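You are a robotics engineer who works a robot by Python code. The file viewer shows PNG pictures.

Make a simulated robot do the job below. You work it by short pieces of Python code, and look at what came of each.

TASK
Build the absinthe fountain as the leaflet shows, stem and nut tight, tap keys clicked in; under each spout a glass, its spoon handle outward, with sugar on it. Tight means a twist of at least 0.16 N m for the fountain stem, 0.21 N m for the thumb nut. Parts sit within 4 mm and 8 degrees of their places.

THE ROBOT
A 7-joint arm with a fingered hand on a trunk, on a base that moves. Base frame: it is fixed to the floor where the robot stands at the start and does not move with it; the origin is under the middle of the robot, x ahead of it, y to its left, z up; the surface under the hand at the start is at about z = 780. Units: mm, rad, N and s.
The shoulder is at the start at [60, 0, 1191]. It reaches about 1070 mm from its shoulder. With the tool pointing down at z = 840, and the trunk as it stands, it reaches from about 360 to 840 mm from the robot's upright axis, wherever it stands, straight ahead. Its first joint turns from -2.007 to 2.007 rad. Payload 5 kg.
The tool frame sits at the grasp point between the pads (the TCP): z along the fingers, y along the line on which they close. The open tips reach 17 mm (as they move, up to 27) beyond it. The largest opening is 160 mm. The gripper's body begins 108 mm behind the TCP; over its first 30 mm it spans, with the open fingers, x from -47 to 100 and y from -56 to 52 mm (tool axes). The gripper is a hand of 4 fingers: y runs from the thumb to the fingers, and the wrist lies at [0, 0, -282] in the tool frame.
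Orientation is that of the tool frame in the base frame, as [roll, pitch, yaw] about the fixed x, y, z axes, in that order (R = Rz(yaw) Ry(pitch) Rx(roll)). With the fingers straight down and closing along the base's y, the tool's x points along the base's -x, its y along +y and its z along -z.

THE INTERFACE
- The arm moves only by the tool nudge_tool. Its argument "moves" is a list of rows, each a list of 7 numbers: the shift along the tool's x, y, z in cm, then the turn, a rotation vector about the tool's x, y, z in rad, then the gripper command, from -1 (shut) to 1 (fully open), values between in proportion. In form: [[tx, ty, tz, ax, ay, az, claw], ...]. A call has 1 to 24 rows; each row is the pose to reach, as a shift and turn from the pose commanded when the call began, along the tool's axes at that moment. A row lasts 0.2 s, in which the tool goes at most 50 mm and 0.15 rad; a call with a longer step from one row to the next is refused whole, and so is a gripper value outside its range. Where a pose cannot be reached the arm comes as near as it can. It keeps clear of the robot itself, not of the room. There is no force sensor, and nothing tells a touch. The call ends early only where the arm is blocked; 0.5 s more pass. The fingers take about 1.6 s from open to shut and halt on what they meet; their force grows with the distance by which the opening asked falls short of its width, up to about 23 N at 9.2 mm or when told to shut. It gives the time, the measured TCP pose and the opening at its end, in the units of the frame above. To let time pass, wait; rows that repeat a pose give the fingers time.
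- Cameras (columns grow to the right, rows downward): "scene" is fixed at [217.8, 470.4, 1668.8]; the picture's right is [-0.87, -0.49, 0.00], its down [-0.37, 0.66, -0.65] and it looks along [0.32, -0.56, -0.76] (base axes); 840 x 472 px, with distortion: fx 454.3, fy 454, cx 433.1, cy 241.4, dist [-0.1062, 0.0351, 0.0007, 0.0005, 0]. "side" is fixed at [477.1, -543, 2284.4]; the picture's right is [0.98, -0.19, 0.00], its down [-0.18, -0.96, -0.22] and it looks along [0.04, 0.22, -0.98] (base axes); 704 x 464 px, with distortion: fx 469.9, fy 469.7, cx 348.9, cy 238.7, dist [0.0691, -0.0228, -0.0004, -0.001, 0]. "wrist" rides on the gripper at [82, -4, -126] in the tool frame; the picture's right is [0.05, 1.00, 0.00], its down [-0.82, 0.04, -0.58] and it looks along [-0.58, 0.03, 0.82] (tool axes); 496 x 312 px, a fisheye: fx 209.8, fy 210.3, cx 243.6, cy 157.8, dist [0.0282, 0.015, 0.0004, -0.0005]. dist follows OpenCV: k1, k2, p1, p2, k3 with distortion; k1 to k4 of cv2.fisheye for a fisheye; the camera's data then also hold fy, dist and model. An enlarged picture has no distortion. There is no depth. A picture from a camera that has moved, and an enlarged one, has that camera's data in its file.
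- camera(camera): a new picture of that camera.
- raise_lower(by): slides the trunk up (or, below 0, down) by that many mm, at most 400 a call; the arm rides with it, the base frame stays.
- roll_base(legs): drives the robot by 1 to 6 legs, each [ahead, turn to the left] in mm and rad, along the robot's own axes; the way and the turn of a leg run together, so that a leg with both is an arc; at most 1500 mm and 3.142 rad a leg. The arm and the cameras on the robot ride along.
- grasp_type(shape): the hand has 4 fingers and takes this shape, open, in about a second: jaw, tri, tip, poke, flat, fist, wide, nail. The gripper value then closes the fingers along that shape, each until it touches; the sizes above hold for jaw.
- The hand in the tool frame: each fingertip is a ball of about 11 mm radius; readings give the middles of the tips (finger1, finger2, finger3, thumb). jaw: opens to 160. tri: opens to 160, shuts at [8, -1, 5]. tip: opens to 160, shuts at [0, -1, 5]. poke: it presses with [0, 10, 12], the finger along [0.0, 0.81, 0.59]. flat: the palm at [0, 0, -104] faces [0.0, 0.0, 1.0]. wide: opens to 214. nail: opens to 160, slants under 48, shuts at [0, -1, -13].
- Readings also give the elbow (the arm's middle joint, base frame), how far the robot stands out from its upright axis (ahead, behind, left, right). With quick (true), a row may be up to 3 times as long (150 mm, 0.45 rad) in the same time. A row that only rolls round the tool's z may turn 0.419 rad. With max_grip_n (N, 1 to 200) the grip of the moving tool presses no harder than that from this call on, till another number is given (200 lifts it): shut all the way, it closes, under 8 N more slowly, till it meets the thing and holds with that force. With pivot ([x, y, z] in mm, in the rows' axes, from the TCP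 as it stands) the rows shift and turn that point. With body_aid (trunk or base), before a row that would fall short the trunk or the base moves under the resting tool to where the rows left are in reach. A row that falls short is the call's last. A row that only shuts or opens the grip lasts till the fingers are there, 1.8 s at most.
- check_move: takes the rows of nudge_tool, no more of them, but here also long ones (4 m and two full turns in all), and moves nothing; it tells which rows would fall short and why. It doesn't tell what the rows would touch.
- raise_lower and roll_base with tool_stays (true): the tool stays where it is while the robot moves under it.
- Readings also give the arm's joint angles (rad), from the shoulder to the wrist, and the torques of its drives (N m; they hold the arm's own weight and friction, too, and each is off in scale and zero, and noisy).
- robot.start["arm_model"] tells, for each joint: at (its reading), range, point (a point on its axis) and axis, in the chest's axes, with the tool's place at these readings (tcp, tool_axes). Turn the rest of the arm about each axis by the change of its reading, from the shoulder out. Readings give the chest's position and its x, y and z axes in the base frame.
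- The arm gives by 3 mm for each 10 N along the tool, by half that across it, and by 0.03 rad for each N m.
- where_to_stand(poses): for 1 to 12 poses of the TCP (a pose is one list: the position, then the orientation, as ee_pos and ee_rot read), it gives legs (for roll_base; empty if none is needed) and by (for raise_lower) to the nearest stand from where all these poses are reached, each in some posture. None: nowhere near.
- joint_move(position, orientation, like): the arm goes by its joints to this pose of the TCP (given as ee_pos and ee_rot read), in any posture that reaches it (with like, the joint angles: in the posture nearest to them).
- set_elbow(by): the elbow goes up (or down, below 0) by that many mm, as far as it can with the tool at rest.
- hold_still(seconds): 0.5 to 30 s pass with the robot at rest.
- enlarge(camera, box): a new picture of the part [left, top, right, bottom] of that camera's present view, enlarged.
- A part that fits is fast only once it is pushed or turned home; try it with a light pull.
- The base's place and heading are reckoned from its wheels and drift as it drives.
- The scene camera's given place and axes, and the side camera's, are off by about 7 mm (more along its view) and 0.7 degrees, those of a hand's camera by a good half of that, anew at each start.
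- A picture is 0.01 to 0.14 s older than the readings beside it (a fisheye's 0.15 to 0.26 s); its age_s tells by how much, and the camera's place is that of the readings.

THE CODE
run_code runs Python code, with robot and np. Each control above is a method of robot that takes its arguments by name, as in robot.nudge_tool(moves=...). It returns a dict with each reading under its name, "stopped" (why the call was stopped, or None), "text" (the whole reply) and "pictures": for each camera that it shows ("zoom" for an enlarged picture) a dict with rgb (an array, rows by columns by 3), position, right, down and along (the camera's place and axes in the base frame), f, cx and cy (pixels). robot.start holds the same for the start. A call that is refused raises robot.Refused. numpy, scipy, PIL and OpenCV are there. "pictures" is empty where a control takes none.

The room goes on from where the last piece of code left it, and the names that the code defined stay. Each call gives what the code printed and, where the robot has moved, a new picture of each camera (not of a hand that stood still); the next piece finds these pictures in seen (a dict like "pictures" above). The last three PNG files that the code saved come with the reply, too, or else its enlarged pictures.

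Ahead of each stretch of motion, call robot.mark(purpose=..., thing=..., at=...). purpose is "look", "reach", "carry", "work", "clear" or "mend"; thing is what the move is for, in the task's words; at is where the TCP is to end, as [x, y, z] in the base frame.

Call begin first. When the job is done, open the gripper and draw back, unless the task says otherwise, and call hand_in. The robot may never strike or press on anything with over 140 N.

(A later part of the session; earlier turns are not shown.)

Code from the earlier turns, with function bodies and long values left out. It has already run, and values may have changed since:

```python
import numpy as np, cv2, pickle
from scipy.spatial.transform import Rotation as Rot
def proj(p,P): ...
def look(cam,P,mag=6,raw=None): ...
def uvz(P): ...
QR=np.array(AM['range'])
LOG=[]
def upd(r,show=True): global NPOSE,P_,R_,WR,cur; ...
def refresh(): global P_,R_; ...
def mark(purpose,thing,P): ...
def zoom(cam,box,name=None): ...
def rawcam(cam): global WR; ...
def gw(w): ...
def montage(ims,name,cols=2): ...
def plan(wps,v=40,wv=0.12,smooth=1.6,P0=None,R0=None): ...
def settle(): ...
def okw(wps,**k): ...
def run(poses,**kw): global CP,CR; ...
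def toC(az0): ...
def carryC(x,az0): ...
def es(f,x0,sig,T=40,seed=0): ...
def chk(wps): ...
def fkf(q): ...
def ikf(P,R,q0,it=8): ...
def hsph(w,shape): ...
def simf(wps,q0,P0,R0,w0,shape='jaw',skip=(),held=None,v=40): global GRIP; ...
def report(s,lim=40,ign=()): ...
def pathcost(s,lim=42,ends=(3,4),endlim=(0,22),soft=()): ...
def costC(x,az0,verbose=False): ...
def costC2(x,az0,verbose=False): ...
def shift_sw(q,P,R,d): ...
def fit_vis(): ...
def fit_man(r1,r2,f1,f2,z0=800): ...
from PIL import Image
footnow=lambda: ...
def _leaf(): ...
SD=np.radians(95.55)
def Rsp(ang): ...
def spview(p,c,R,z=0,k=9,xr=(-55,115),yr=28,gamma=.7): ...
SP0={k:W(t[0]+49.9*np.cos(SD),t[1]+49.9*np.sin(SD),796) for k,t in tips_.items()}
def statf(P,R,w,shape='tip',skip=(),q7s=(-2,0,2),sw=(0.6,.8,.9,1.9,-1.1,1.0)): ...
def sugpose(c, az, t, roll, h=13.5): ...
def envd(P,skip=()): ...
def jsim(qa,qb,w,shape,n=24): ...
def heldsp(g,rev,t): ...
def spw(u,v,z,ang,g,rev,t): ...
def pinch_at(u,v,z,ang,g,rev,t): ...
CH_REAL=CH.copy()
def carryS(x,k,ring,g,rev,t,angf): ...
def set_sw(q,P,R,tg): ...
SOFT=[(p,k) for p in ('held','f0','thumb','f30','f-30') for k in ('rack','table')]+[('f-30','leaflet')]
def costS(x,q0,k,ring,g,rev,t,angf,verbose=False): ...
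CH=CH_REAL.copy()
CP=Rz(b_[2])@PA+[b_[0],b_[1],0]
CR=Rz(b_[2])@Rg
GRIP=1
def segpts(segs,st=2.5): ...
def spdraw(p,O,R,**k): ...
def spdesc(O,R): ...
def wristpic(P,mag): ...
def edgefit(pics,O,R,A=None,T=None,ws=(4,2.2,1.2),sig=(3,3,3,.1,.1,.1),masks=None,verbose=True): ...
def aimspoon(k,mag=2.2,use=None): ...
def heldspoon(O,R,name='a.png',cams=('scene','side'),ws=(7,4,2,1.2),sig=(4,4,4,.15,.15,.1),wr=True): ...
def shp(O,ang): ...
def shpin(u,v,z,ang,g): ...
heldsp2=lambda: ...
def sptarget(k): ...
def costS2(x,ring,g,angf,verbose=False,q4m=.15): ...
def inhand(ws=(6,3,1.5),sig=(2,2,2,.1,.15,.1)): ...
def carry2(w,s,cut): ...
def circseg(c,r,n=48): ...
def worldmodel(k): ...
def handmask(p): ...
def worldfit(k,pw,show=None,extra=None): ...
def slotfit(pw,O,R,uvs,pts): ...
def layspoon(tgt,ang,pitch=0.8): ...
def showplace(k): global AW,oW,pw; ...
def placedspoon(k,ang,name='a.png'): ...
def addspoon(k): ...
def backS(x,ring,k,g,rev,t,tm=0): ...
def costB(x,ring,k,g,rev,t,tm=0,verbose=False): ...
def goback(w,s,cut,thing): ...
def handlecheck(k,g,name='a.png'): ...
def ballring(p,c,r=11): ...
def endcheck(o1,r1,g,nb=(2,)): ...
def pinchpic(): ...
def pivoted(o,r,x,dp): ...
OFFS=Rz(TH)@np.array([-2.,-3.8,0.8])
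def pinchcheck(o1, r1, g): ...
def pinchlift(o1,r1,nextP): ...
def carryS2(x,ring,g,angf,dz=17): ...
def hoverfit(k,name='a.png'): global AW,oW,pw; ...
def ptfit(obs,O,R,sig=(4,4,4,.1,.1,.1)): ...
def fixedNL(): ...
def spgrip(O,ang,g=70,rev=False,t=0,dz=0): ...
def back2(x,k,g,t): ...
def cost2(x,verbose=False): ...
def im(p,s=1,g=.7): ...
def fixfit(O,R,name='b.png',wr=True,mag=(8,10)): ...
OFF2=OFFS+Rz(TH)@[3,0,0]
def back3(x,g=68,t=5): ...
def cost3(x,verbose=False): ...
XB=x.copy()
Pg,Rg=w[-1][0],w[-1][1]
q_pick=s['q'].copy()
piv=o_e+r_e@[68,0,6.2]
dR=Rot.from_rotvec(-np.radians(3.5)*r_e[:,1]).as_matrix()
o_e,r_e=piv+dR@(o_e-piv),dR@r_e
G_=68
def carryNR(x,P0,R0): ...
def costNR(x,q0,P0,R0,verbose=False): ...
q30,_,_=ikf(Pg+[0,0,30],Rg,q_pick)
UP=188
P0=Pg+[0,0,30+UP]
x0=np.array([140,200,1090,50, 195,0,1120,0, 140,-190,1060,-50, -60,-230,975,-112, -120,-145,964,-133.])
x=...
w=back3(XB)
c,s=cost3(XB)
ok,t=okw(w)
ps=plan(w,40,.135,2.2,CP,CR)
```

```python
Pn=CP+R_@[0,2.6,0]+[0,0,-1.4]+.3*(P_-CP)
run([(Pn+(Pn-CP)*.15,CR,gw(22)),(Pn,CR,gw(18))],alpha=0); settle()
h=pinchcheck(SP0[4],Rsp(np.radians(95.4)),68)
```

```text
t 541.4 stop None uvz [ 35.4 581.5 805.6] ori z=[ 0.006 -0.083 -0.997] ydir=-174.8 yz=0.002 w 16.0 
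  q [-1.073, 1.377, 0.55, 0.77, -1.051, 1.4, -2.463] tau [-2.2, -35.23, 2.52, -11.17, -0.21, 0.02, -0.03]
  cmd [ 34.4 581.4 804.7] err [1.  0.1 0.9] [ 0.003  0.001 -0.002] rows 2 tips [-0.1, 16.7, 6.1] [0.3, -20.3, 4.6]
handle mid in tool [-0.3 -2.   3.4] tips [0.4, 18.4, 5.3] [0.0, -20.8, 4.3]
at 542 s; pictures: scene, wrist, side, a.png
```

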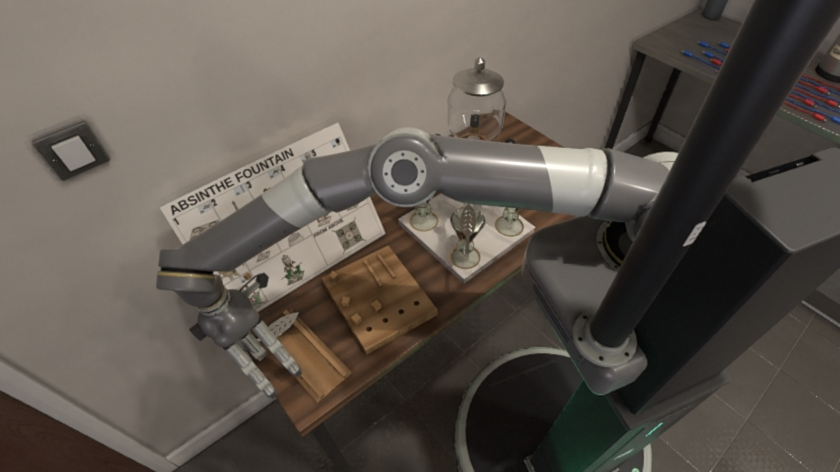

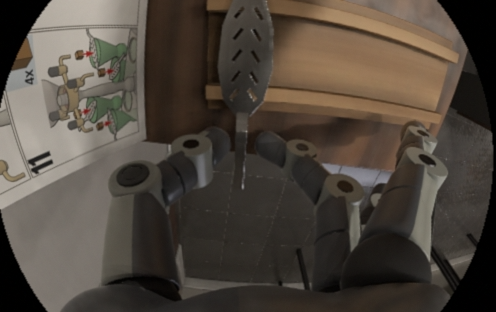

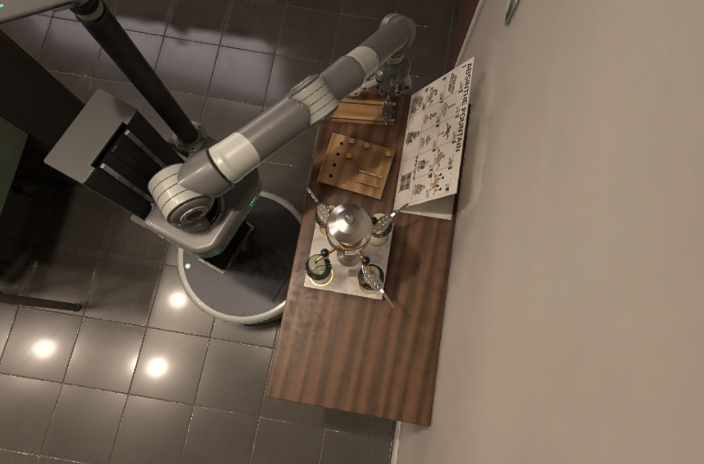

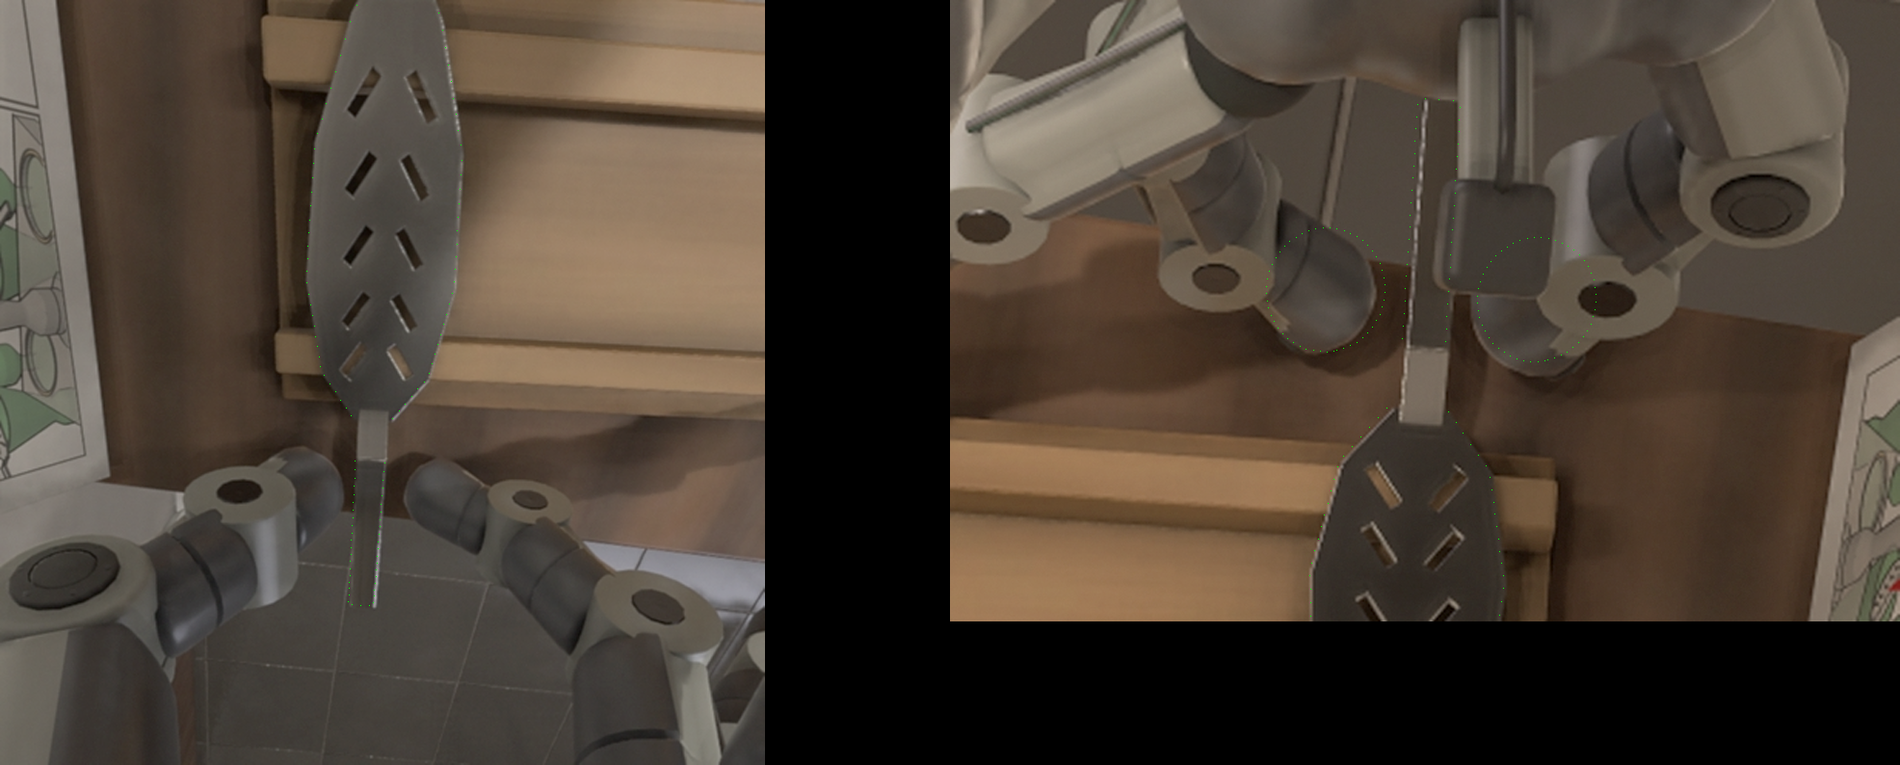

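```python
o1,r1=SP0[4].copy(),Rsp(np.radians(95.4))
run([(CP,CR,gw(12)),(CP,CR,gw(5.2)),(CP,CR,gw(1.5))],alpha=0); print(cur['fingertips'])
if cur['width']>7.5:
    mark('carry','spoon',shp(sptarget('NR'),-135)[0])
    run([(CP+[0,0,z],CR,GRIP) for z in (1.5,4,9,15,22,27.5,30)],alpha=.25); settle(); print(cur['width'],cur['fingertips'])
    hs_=heldspoon(o1+[0,0,27],r1@Rot.from_rotvec([0,-.05,0]).as_matrix(),name='b.png')
    print('handle in tool',(R_.T@(hs_[0]+hs_[1]@[68,0,6.2]+OFFS-P_)).round(1))
Image.fromarray(pinchpic()).save('a.png')
```

```text
t 543.6 stop None uvz [ 35.4 581.5 805.5] ori z=[ 0.006 -0.083 -0.997] ydir=-174.8 yz=0.002 w 0.2 
  q [-1.073, 1.377, 0.55, 0.77, -1.051, 1.4, -2.463] tau [-1.8, -34.37, 2.34, -11.19, -0.23, 0.18, -0.14]
  cmd [ 34.4 581.4 804.7] err [1.  0.1 0.8] [ 0.003  0.001 -0.002] rows 3 tips [0.0, 7.5, 5.3] [0.3, -11.2, 3.1]
[[30.2, 117.7, -8.7], [0.0, 7.5, 5.3], [-30.0, 118.2, -9.4], [0.3, -11.2, 3.1]]
at 544 s; pictures: scene, wrist, side, a.png
```

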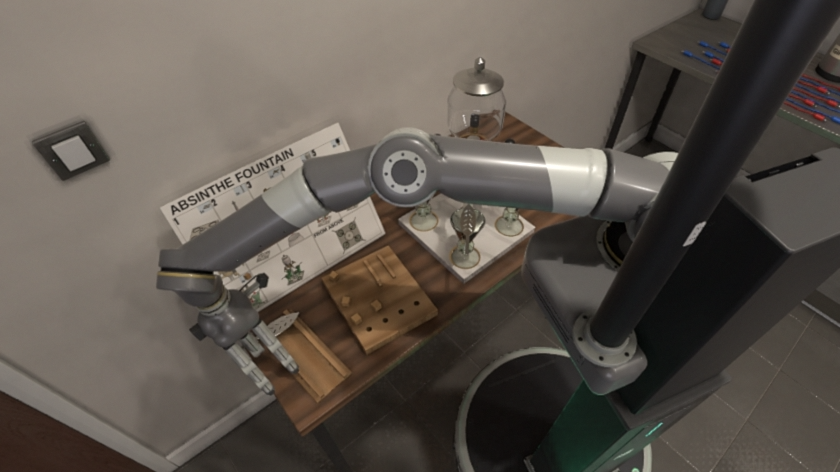

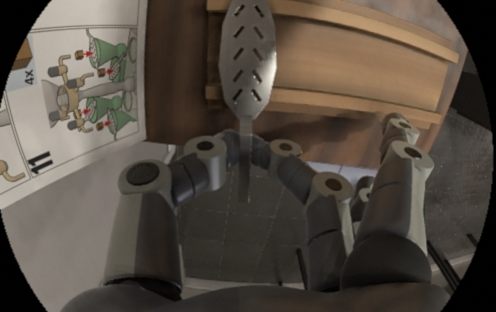

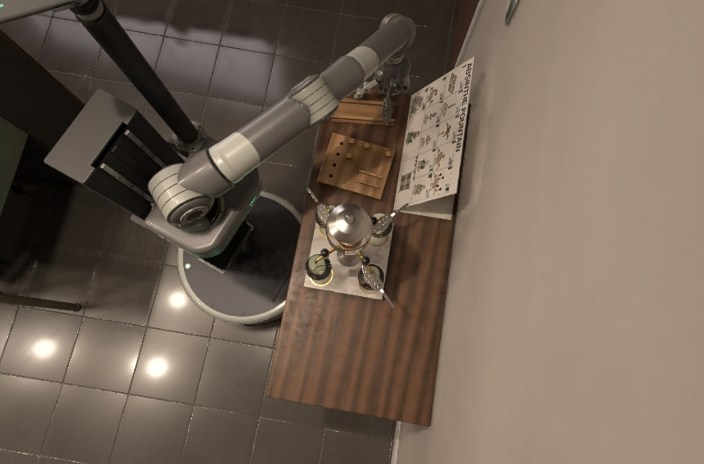

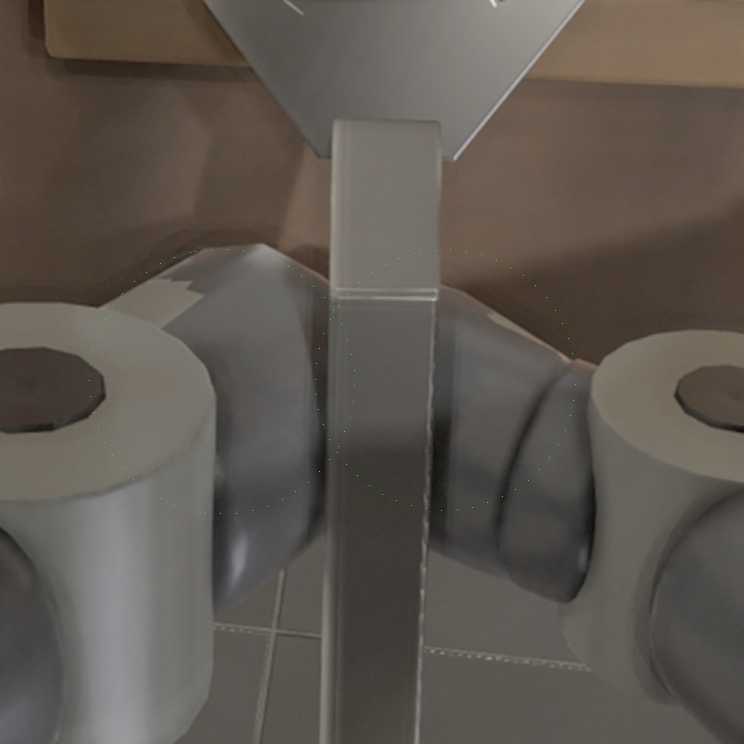

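```python
for L in LOG:
    if 415<L['time_s']<500:
        f=np.array(L['fingertips']); print(L['time_s'],'w',L['width'],'f2',f[1],'th',f[3],'d %.1f'%(f[1][1]-f[3][1]),'idle',f[0][1:],'pos',np.round(L['ee_pos'],1))
print(LOG[-1].keys())
print(cur['text'])
```

```text
415.4 w 42.2 f2 [ 0.6 32.   6.1] th [ -0.6 -34.4   4.3] d 66.4 idle [31.2  6.5] pos [ 479.3 -170.6  900.8]
416.3 w 42.2 f2 [ 0.6 32.   6.1] th [ -0.6 -34.4   4.3] d 66.4 idle [31.2  6.5] pos [ 475.9 -173.3  899.1]
416.8 w 42.2 f2 [ 0.6 32.   6.1] th [ -0.6 -34.4   4.3] d 66.4 idle [31.2  6.5] pos [ 476.  -173.2  899.1]
417.3 w 41.9 f2 [ 0.6 32.   6.1] th [ -0.6 -34.4   4.3] d 66.4 idle [31.2  6.5] pos [ 476.4 -169.7  898.8]
417.8 w 41.9 f2 [ 0.6 32.   6.1] th [ -0.6 -34.4   4.3] d 66.4 idle [31.2  6.5] pos [ 476.3 -170.   898.8]
418.6 w 42.2 f2 [-0.2 30.6  5.6] th [ -0.2 -34.4   4.6] d 65.0 idle [31.2  6.5] pos [ 475.9 -170.4  895.1]
419.1 w 42.2 f2 [-0.6 30.6  4.8] th [ -0.2 -34.4   4.6] d 65.0 idle [31.2  6.5] pos [ 475.6 -170.1  895. ]
420.5 w 95.0 f2 [-0.6 58.7  5.8] th [ -0.5 -61.2   4. ] d 119.9 idle [57.3  5.5] pos [ 475.6 -169.4  893.8]
422.8 w 95.9 f2 [-0.6 58.7  5.8] th [ -0.5 -61.2   4. ] d 119.9 idle [58.9  7.6] pos [494.8 -26.  996.9]
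429.1 w 95.9 f2 [-0.6 58.7  5.8] th [ -0.5 -61.2   4. ] d 119.9 idle [59.2  6.1] pos [711.1 285.  901.9]
429.6 w 95.9 f2 [-0.6 58.7  5.8] th [ -0.5 -61.2   4. ] d 119.9 idle [59.2  6.1] pos [710.9 284.9 902.1]
430.5 w 159.7 f2 [ 0.1 89.8  7.3] th [  0.3 -91.8   4.8] d 181.6 idle [122.  -13.7] pos [710.9 284.9 902.1]
433.6 w 29.9 f2 [ 0.1 22.4  6.5] th [  0.2 -27.3   3.8] d 49.7 idle [123.5 -13.6] pos [716.  267.2 806.8]
434.1 w 25.8 f2 [ 0.1 22.4  6.5] th [  0.1 -25.5   4.6] d 47.9 idle [121.6 -12.6] pos [716.  267.3 807. ]
435.8 w 4.8 f2 [ 0.2 10.9  6.4] th [ -0.1 -13.6   2.7] d 24.5 idle [109.2  -3.5] pos [716.  267.3 806.9]
437.4 w 4.8 f2 [ 0.2 10.9  6.4] th [ -0.1 -13.6   2.7] d 24.5 idle [101.4   3.2] pos [715.8 267.5 836. ]
437.9 w 4.8 f2 [ 0.2 10.9  6.4] th [ -0.1 -13.6   2.7] d 24.5 idle [101.4   3.2] pos [715.8 267.5 836.1]
438.9 w 4.8 f2 [ 0.2 10.9  6.4] th [ -0.1 -13.6   2.7] d 24.5 idle [101.4   3.2] pos [715.8 267.5 836.1]
442.6 w 4.9 f2 [ 0.2 10.9  6.4] th [ -0.1 -13.6   2.7] d 24.5 idle [101.4   3.2] pos [ 699.4 -150.7 1201.8]
446.0 w 5.4 f2 [ 0.2 10.9  6.4] th [ -0.1 -13.6   2.7] d 24.5 idle [101.4   3.2] pos [ 589.8 -442.1  960.2]
446.5 w 5.4 f2 [ 0.2 10.9  6.4] th [ -0.1 -13.6   2.7] d 24.5 idle [101.4   3.2] pos [ 590.  -442.2  960.5]
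448.0 w 5.4 f2 [ 0.2 10.9  6.4] th [ -0.1 -13.6   2.7] d 24.5 idle [101.4   3.2] pos [ 593.5 -442.   942.6]
448.5 w 5.4 f2 [ 0.2 10.9  6.4] th [ -0.1 -13.6   2.7] d 24.5 idle [101.4   3.2] pos [ 593.7 -442.   942.4]
450.0 w 31.4 f2 [-0.1 24.9  6.1] th [ -0.5 -27.1   3.7] d 52.0 idle [121.5 -11.7] pos [ 593.7 -442.   942.5]
452.9 w 31.5 f2 [-0.1 24.9  6.1] th [ -0.5 -27.1   3.7] d 52.0 idle [123.8 -15. ] pos [ 691.4 -230.  1111.8]
457.1 w 26.1 f2 [-0.1 24.1  6.5] th [ -0.1 -26.3   4.1] d 50.4 idle [121.9 -12.2] pos [613.2 303.6 809.1]
457.6 w 26.1 f2 [-0.1 24.1  6.5] th [ -0.1 -26.3   4.1] d 50.4 idle [121.9 -12.2] pos [613.2 303.7 809.1]
459.5 w 1.3 f2 [0.3 5.9 4.1] th [-0.1 -9.4  2.4] d 15.3 idle [106.6  -1. ] pos [613.5 302.7 806.2]
461.1 w 1.2 f2 [0.3 5.9 4.1] th [-0.2 -9.3  2.1] d 15.2 idle [94.9  4.4] pos [613.2 302.1 837.8]
461.6 w 0.7 f2 [0.3 5.9 4.1] th [-0.2 -9.3  2.1] d 15.2 idle [94.9  4.4] pos [613.2 302.1 837.7]
464.1 w 25.5 f2 [ 0.3 24.2  7.3] th [  0.3 -26.    4.6] d 50.2 idle [124. -14.] pos [611.4 285.9 803.6]
464.6 w 25.5 f2 [ 0.3 24.2  7.3] th [  0.3 -26.    4.6] d 50.2 idle [124. -14.] pos [611.5 286.1 803.4]
466.0 w 4.2 f2 [ 0.3 11.1  6.5] th [  0.3 -15.6   3.8] d 26.7 idle [120.6 -11. ] pos [610.7 287.3 802.3]
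466.5 w 3.9 f2 [ 0.3 11.1  6.5] th [  0.3 -15.6   3.8] d 26.7 idle [106.6  -1.2] pos [610.7 287.3 802.2]
468.8 w 0.0 f2 [-0.7  6.6  5.4] th [  1.  -10.8   3.8] d 17.4 idle [114.3  -6.1] pos [618.5 326.6 811.3]
476.1 w 25.9 f2 [ 0.  23.7  6.3] th [  0.  -25.9   4.6] d 49.6 idle [125.  -15.3] pos [608.8 289.5 801.1]
476.6 w 25.9 f2 [ 0.  23.7  6.3] th [  0.  -25.9   4.6] d 49.6 idle [125.  -15.3] pos [608.8 289.6 801.1]
478.3 w 4.8 f2 [-0.3 12.1  6. ] th [  0.2 -15.5   3.3] d 27.6 idle [112.7  -4.6] pos [608.8 289.6 801.1]
480.2 w 0.0 f2 [0.2 7.4 6.2] th [  0.9 -10.2   4.2] d 17.6 idle [112.8  -5.8] pos [607.1 289.9 828.3]
480.8 w 0.0 f2 [0.2 7.4 6.2] th [  0.9 -10.2   4.2] d 17.6 idle [100.5   0.9] pos [607.1 289.9 828.3]
486.7 w 26.5 f2 [ 0.6 23.6  5.8] th [  0.1 -26.3   3.9] d 49.9 idle [122.  -11.8] pos [607.8 289.4 801. ]
487.2 w 26.5 f2 [ 0.6 23.6  5.8] th [  0.1 -26.3   3.9] d 49.9 idle [122.  -11.8] pos [606.6 288.  801.2]
488.9 w 6.8 f2 [1.  9.3 4.9] th [ -0.1 -15.5   2.5] d 24.8 idle [111.2  -3.2] pos [605.4 287.5 798.3]
490.3 w 6.5 f2 [-0.2 10.8  6.1] th [ -0.1 -15.5   2.5] d 26.3 idle [107.9  -1.1] pos [607.1 286.6 813.6]
492.4 w 6.5 f2 [-0.2 10.8  6.1] th [ -0.1 -15.5   2.5] d 26.3 idle [107.9  -1.1] pos [612.7 319.4 809.8]
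493.9 w 25.2 f2 [ 0.  21.8  6.3] th [  0.5 -23.8   4.1] d 45.6 idle [122.9 -12.7] pos [612.9 319.5 809.5]
495.3 w 25.2 f2 [ 0.  21.8  6.3] th [  0.5 -23.8   4.1] d 45.6 idle [122.  -13.2] pos [608.5 293.8 807.5]
495.8 w 25.2 f2 [ 0.  21.8  6.3] th [  0.5 -23.8   4.1] d 45.6 idle [122.  -13.2] pos [608.4 294.  807.3]
497.7 w 9.7 f2 [ 0.  10.2  3.9] th [  1.1 -14.5   2.2] d 24.7 idle [103.2  -0.1] pos [608.3 293.9 807.3]
499.5 w 9.6 f2 [ 0.  10.2  3.9] th [  0.5 -15.4   3.6] d 25.6 idle [93.2  4.3] pos [607.4 294.3 836.8]
dict_keys(['stopped', 'time_s', 'ee_pos', 'ee_rot', 'width', 'shape', 'fingertips', 'joint angles', 'joint torques', 'elbow', "joints allow a turn about the tool's z of", 'trunk travel left (down, up)', 'robot x, y, heading', 'stands out', 'chest position', 'chest axes'])
time_s: 543.6
ee_pos: [767.0, 252.1, 805.5]
ee_rot: [3.14, -0.083, -1.855]
width: 0.2
shape: tip
fingertips: [[30.2, 117.7, -8.7], [0.0, 7.5, 5.3], [-30.0, 118.2, -9.4], [0.3, -11.2, 3.1]]
joint angles: [-1.073, 1.377, 0.55, 0.77, -1.051, 1.4, -2.463]
joint torques: [-1.8, -34.37, 2.34, -11.19, -0.23, 0.18, -0.14]
elbow: [496.3, 31.8, 1233.5]
joints allow a turn about the tool's z of: [5.76, -0.524]
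trunk travel left (down, up): [-800.0, 190.0]
robot x, y, heading: [96.4, -82.9, -0.711]
stands out: [355.0, 302.0, 777.0, 345.0]
chest position: [97.9, -82.2, 1190.0]
chest axes: [[0.755, -0.6557, 0.0], [0.6557, 0.755, -0.0004], [0.0003, 0.0002, 1.0]]
at 544 s; pictures: none, as the robot has not moved
```

```python
mark('mend','spoon',CP+[0,0,1.3])
run([(CP,CR,gw(7)),(CP,CR,gw(20))],alpha=0)
c=SP0[4]+Rsp(SD)[:,0]*28
pw=wristpic(SP0[4]+OFFS+r1[:,0]*50,2.2); pd_=look('side',c,9)
o4,r4=edgefit([pd_],SP0[4],r1,ws=(6,3,2,1.2),sig=(3,3,.05,.003,.003,.05)); print(spdesc(o4,r4))
h=pinchcheck(o4,r4,68)
```

```text
t 544.9 stop None uvz [ 35.4 581.5 805.5] ori z=[ 0.006 -0.083 -0.997] ydir=-174.8 yz=0.002 w 19.7 
  q [-1.073, 1.377, 0.55, 0.77, -1.051, 1.4, -2.463] tau [-1.33, -34.01, 2.52, -10.63, -0.17, 0.1, -0.08]
  cmd [ 34.4 581.4 804.7] err [1.  0.1 0.8] [ 0.003  0.001 -0.002] rows 2 tips [-0.5, 20.4, 6.5] [0.7, -22.9, 4.1]
dx [-2.22  0.19  0.  ] drot [ 0.  -0.1  0.1] n [121] inl 0.7
O [ 44.1 515.6 795.2] head 95.5 pitch(handle up) 0.1 roll 0.0
handle mid in tool [ 1.3 -0.3  3.3] tips [-0.5, 20.4, 6.5] [0.7, -22.9, 4.1]
at 545 s; pictures: scene, wrist, side, a.png
```

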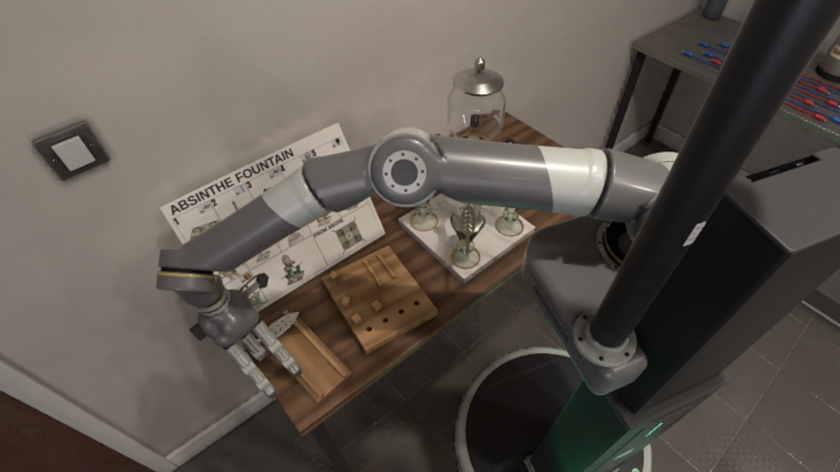

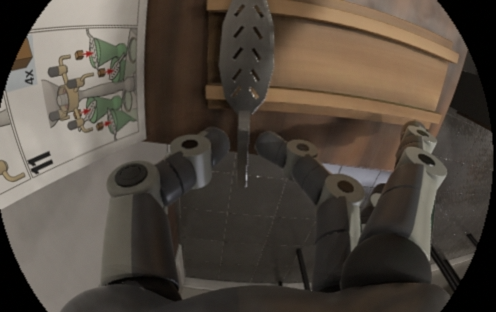

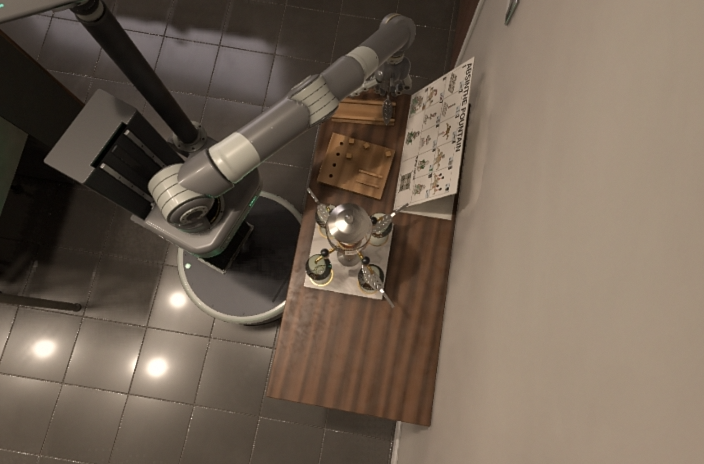

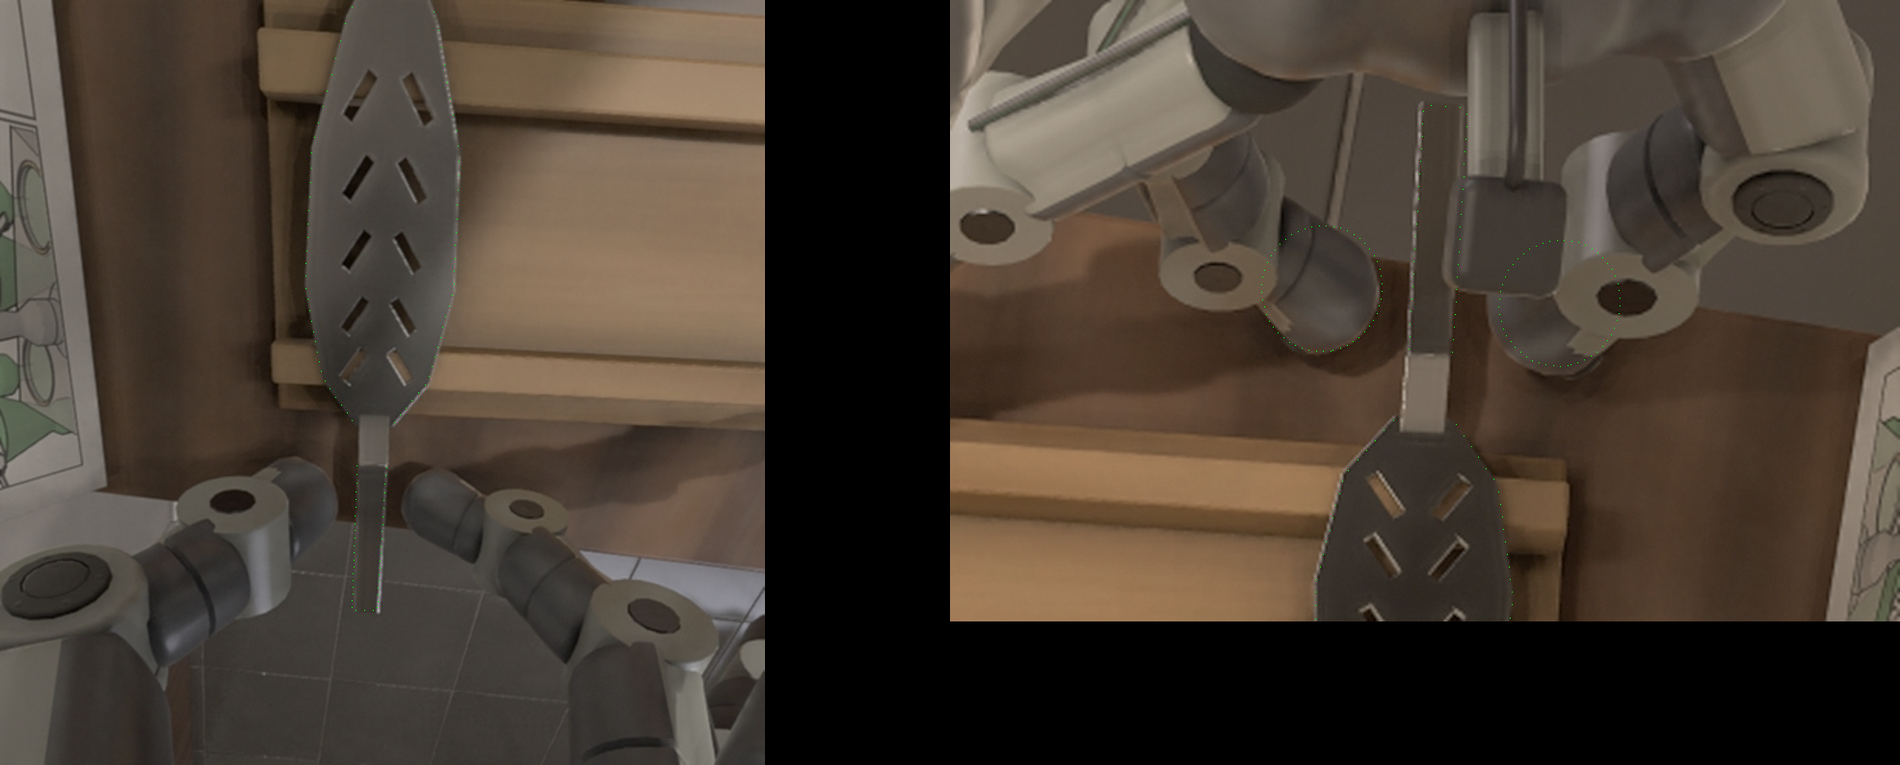

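```python
SP0[4]=o4.copy()
Pn=CP.copy(); Pn[2]=807.0; Pn+=R_@[1,.8,0]*[1,1,0]
run([(Pn,CR,GRIP)],alpha=0); settle()
h=pinchcheck(o4,r4,68); print(P_[2])
```

```text
t 545.4 stop None uvz [ 33.8 580.  808.2] ori z=[ 0.007 -0.083 -0.997] ydir=-174.9 yz=0.001 w 19.8 
  q [-1.07, 1.367, 0.552, 0.789, -1.051, 1.393, -2.454] tau [-1.3, -32.84, 3.22, -10.77, -0.13, 0.14, -0.19]
  cmd [ 33.7 580.3 807. ] err [ 0.1 -0.4  1.2] [ 0.003  0.    -0.004] rows 1 tips [-0.5, 20.4, 6.5] [0.7, -22.9, 4.1]
handle mid in tool [ 0.3 -1.6  4.4] tips [-0.5, 20.4, 6.5] [0.7, -22.9, 4.1]
806.6
at 546 s; pictures: scene, wrist, side, a.png
```

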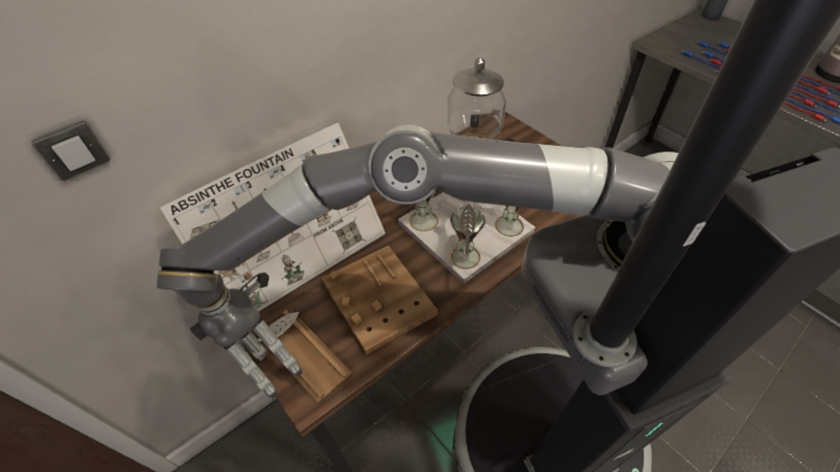

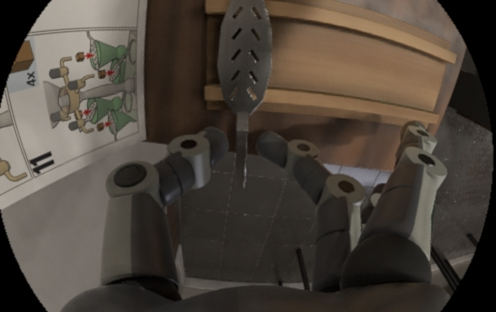

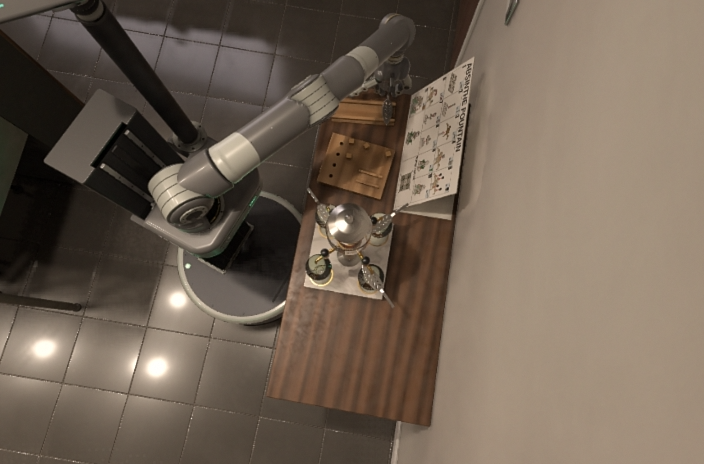

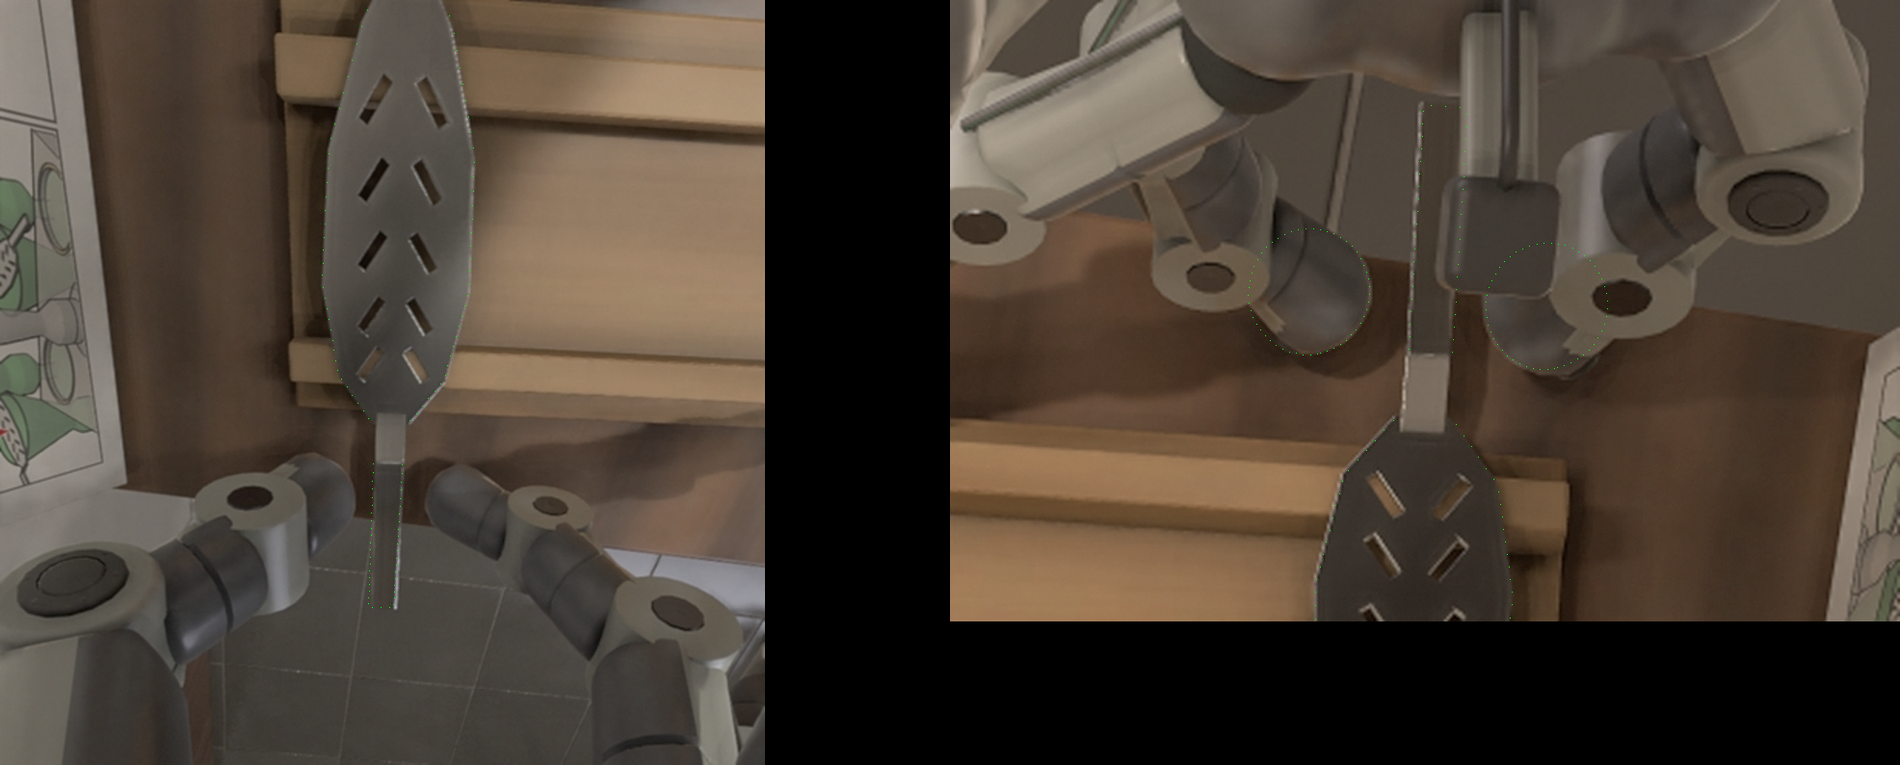

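```python
o1,r1=o4.copy(),r4.copy()
run([(CP,CR,gw(13)),(CP,CR,gw(7)),(CP,CR,gw(3.8))],alpha=0); print(cur['fingertips'])
if cur['width']>7.5:
    mark('carry','spoon',shp(sptarget('NR'),-135)[0])
    run([(CP+[0,0,z],CR,GRIP) for z in (1.5,4,9,15,22,27.5,30)],alpha=.25); settle(); print(cur['width'],cur['fingertips'])
    hs_=heldspoon(o1+[0,0,27],r1@Rot.from_rotvec([0,-.05,0]).as_matrix(),name='b.png')
    print('handle in tool',(R_.T@(hs_[0]+hs_[1]@[68,0,6.2]+OFFS-P_)).round(1))
Image.fromarray(pinchpic()).save('a.png')
```

```text
t 547.8 stop None uvz [ 33.  580.  806.5] ori z=[ 0.006 -0.083 -0.997] ydir=-174.8 yz=0.002 w 9.8 
  q [-1.07, 1.368, 0.552, 0.787, -1.051, 1.395, -2.454] tau [-1.66, -34.35, 2.89, -11.38, -0.2, 0.17, -0.1]
  cmd [ 33.7 580.3 807. ] err [-0.7 -0.4 -0.5] [ 0.003  0.001 -0.002] rows 3 tips [0.7, 9.5, 4.4] [0.1, -15.3, 2.7]
[[30.1, 108.3, -3.2], [0.7, 9.5, 4.4], [-29.9, 104.7, 0.5], [0.1, -15.3, 2.7]]
t 549.6 stop None uvz [ 34.  580.1 837.9] ori z=[ 0.006 -0.083 -0.997] ydir=-174.8 yz=0.002 w 9.4 
  q [-1.054, 1.325, 0.583, 0.812, -1.08, 1.436, -2.461] tau [-2.34, -34.17, 2.88, -11.64, -0.1, 0.22, -0.11]
  cmd [ 33.7 580.3 837. ] err [ 0.3 -0.2  0.9] [ 0.003  0.001 -0.002] rows 7 tips [0.4, 10.3, 4.6] [0.1, -15.3, 2.7]
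9.4 [[30.1, 94.4, 4.7], [0.4, 10.3, 4.6], [-29.9, 100.7, 3.0], [0.1, -15.3, 2.7]]
dx [ 2.2  -1.46 -5.85] drot [-2.7 -4.6 -0.2] n [87, 121] inl 0.82
fixed: O [ 45.3 518.2 816.5] head 95.5 pitch(handle up) 7.6 roll -2.6
dx [-3.09  2.78  3.54] drot [3.  0.5 0.3] n [121] inl 0.85
wrist: O [ 42.7 514.5 819.4] head 95.7 pitch(handle up) 7.1 roll 0.3
handle in tool [-0.8 -2.7  5.4]
at 550 s; pictures: scene, wrist, side, b.png, a.png
```

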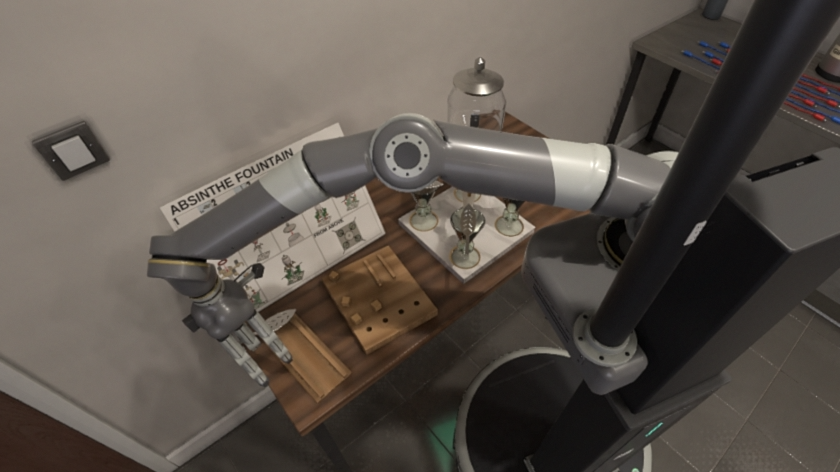

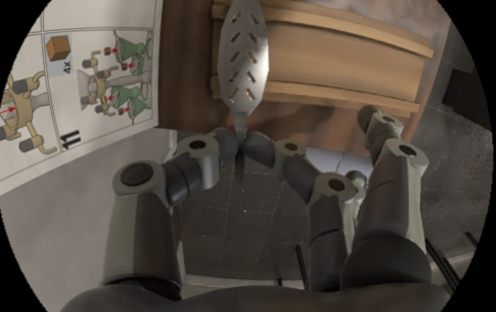

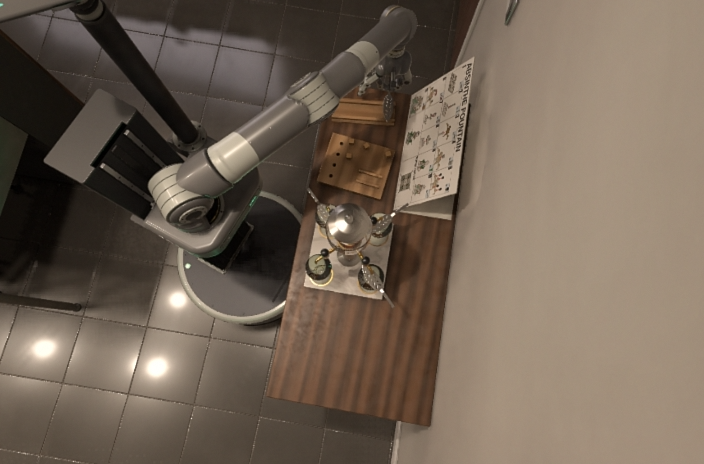

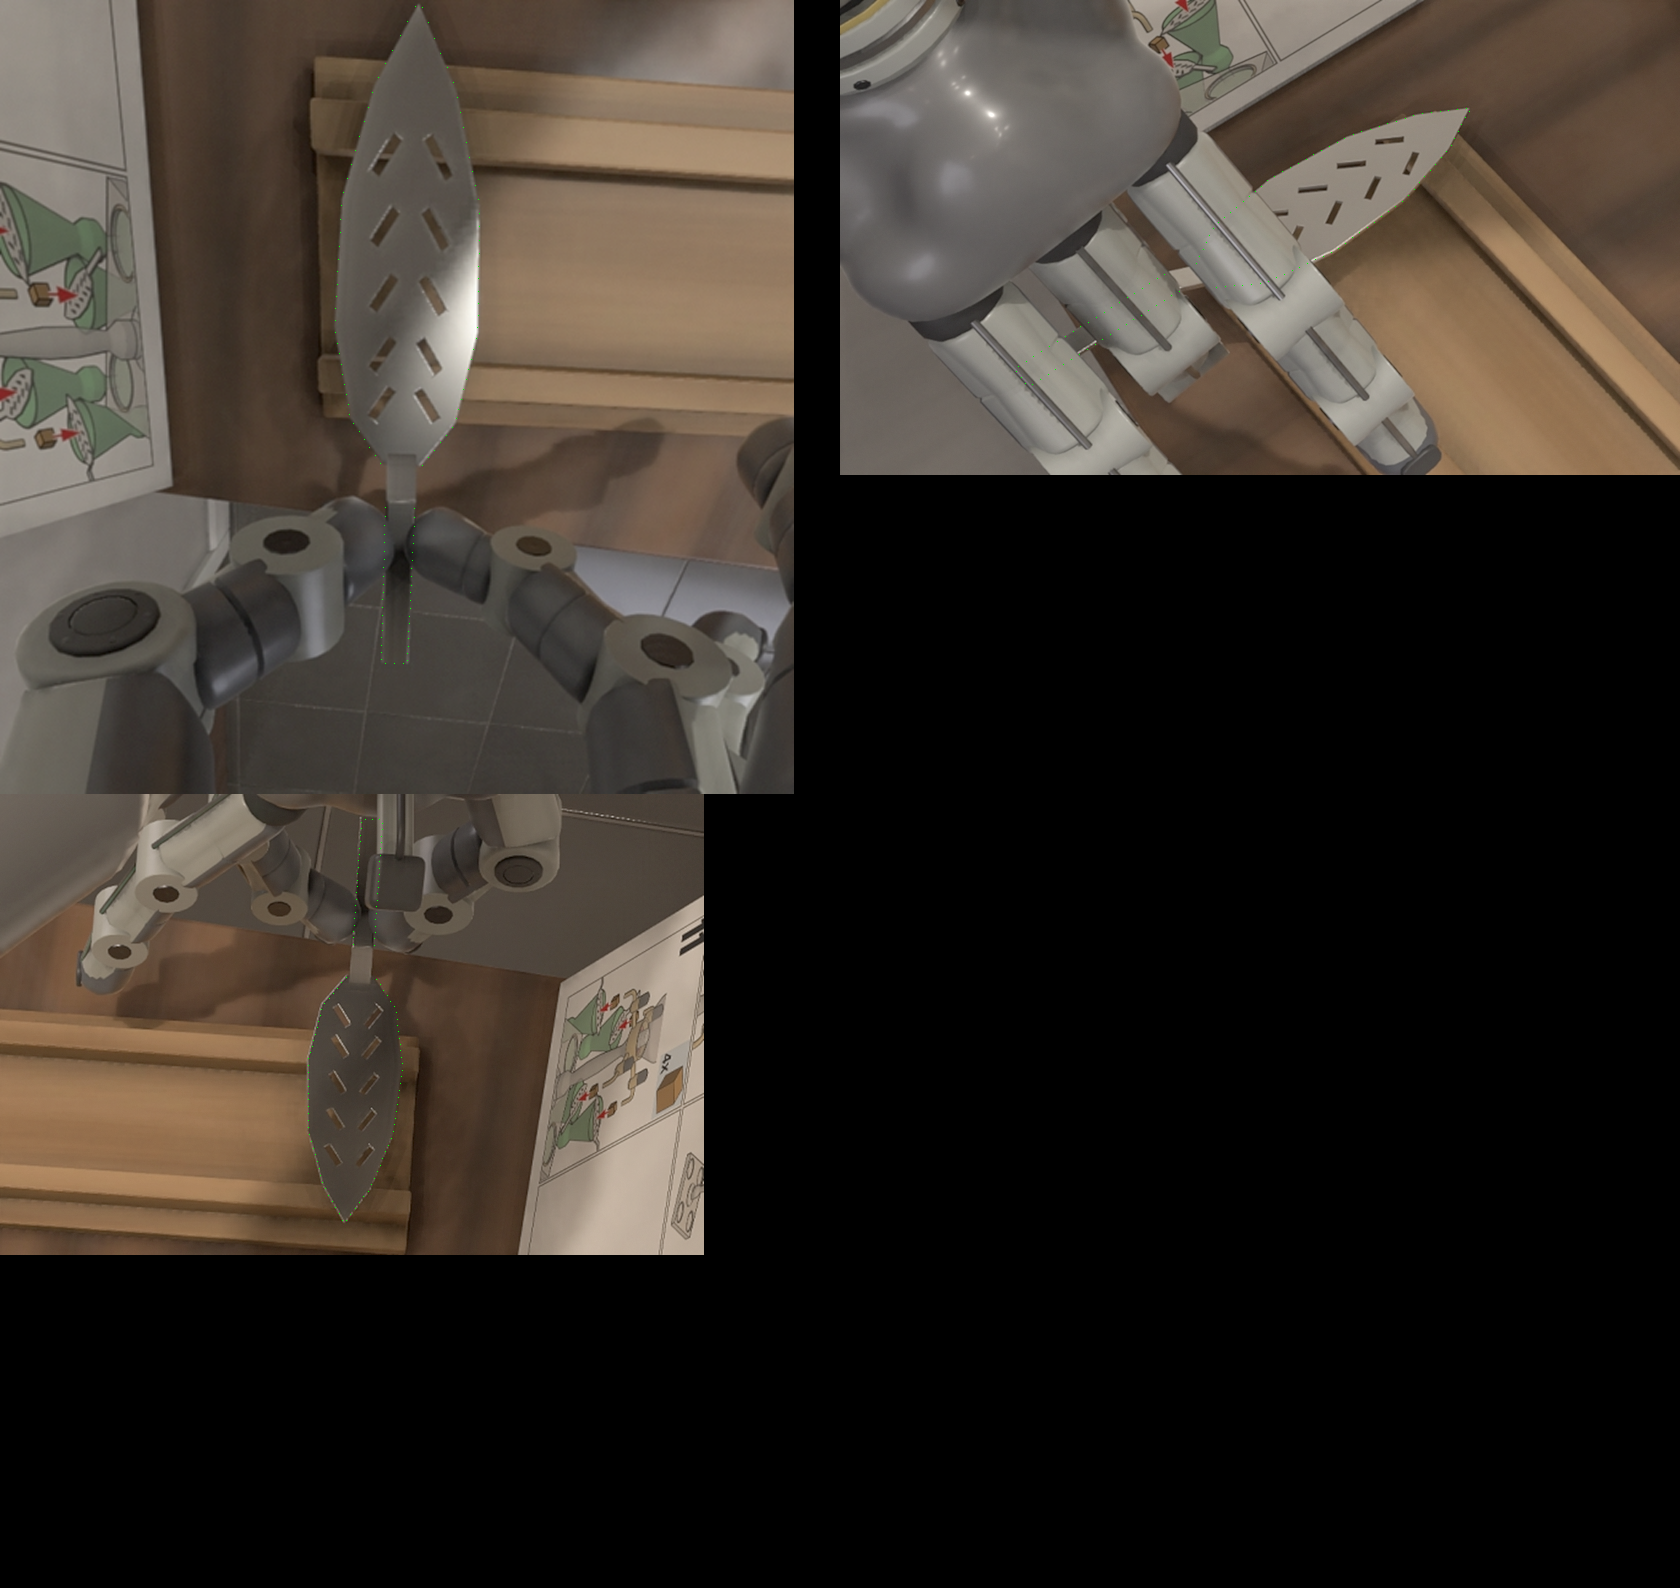

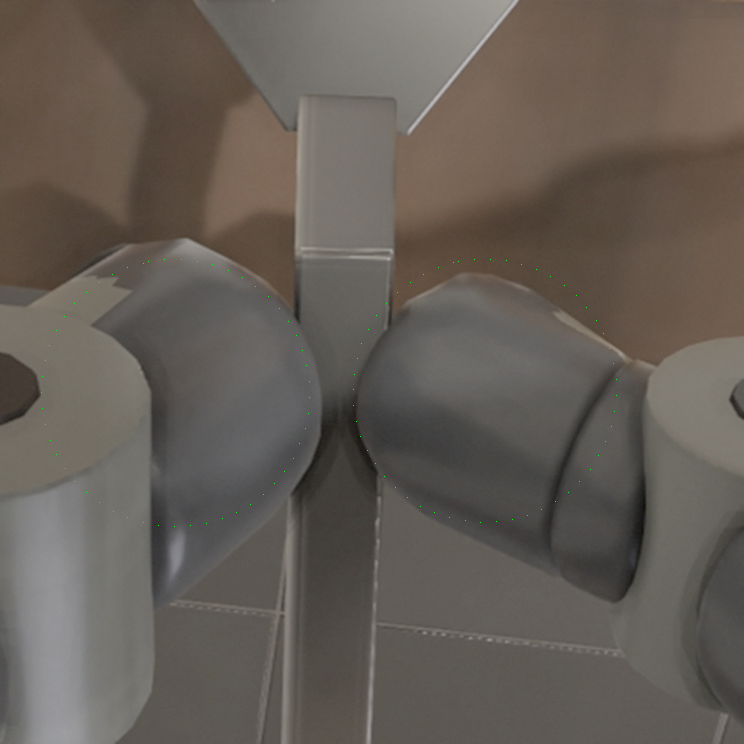

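```python
import cv2
sO=R_.T@(hs_[2]-P_); sR=R_.T@hs_[3]; G_=68
uN=proj(rawcam('wrist'),P_+R_@[12,0,5]); uB=proj(rawcam('wrist'),P_+R_@(sO+sR@[-5,0,0])); print(uN,uB)
boxN=[round(uN[0]-41),round(uN[1]-41),round(uN[0]+41),round(uN[1]+41)]
t_=max(0,round(uB[1]-50)); boxB=[round(uB[0]-50),t_,round(uB[0]+50),t_+100]
def snap(): return [zoom('wrist',b) for b in (boxN,boxB)]
def gray(p): return cv2.GaussianBlur(cv2.cvtColor(p['rgb'],cv2.COLOR_RGB2GRAY).astype(np.float32),(0,0),1.0)
def edgeimg(p):
    g=np.log(gray(p)+8); return np.hypot(cv2.Sobel(g,cv2.CV_32F,1,0),cv2.Sobel(g,cv2.CV_32F,0,1))
def shift(a,b,c,h=(22,22),m=14):
    x,y=int(c[0]),int(c[1]); T=a[y-h[1]:y+h[1],x-h[0]:x+h[0]]; I=b[y-h[1]-m:y+h[1]+m,x-h[0]-m:x+h[0]+m]
    r=cv2.matchTemplate(I,T,cv2.TM_CCOEFF_NORMED); j,i=np.unravel_index(r.argmax(),r.shape)
    f=lambda v:(v[0]-v[2])/(2*(v[0]-2*v[1]+v[2]))
    if 0<i<2*m and 0<j<2*m: return np.array([i-m+f(r[j,i-1:i+2]),j-m+f(r[j-1:j+2,i]),r.max()]).round(2)
    return np.array([i-m,j-m,r.max()])
S0=snap()
upd(robot.hold_still(seconds=1.0)); S1=snap()
montage([S0[0]['rgb'],S1[0]['rgb'],S0[1]['rgb'],S1[1]['rgb']],'a.png',2)
```

```text
[244.876 128.938] [245.351  42.196]
t 551.1 stop None uvz [ 34.  580.  837.8] ori z=[ 0.006 -0.083 -0.997] ydir=-174.8 yz=0.002 w 9.4 
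  q [-1.054, 1.325, 0.583, 0.81, -1.08, 1.436, -2.461] tau [-1.24, -34.35, 2.44, -11.17, -0.19, 0.08, 0.02]
at 551 s; pictures: scene, wrist, side, a.png
```

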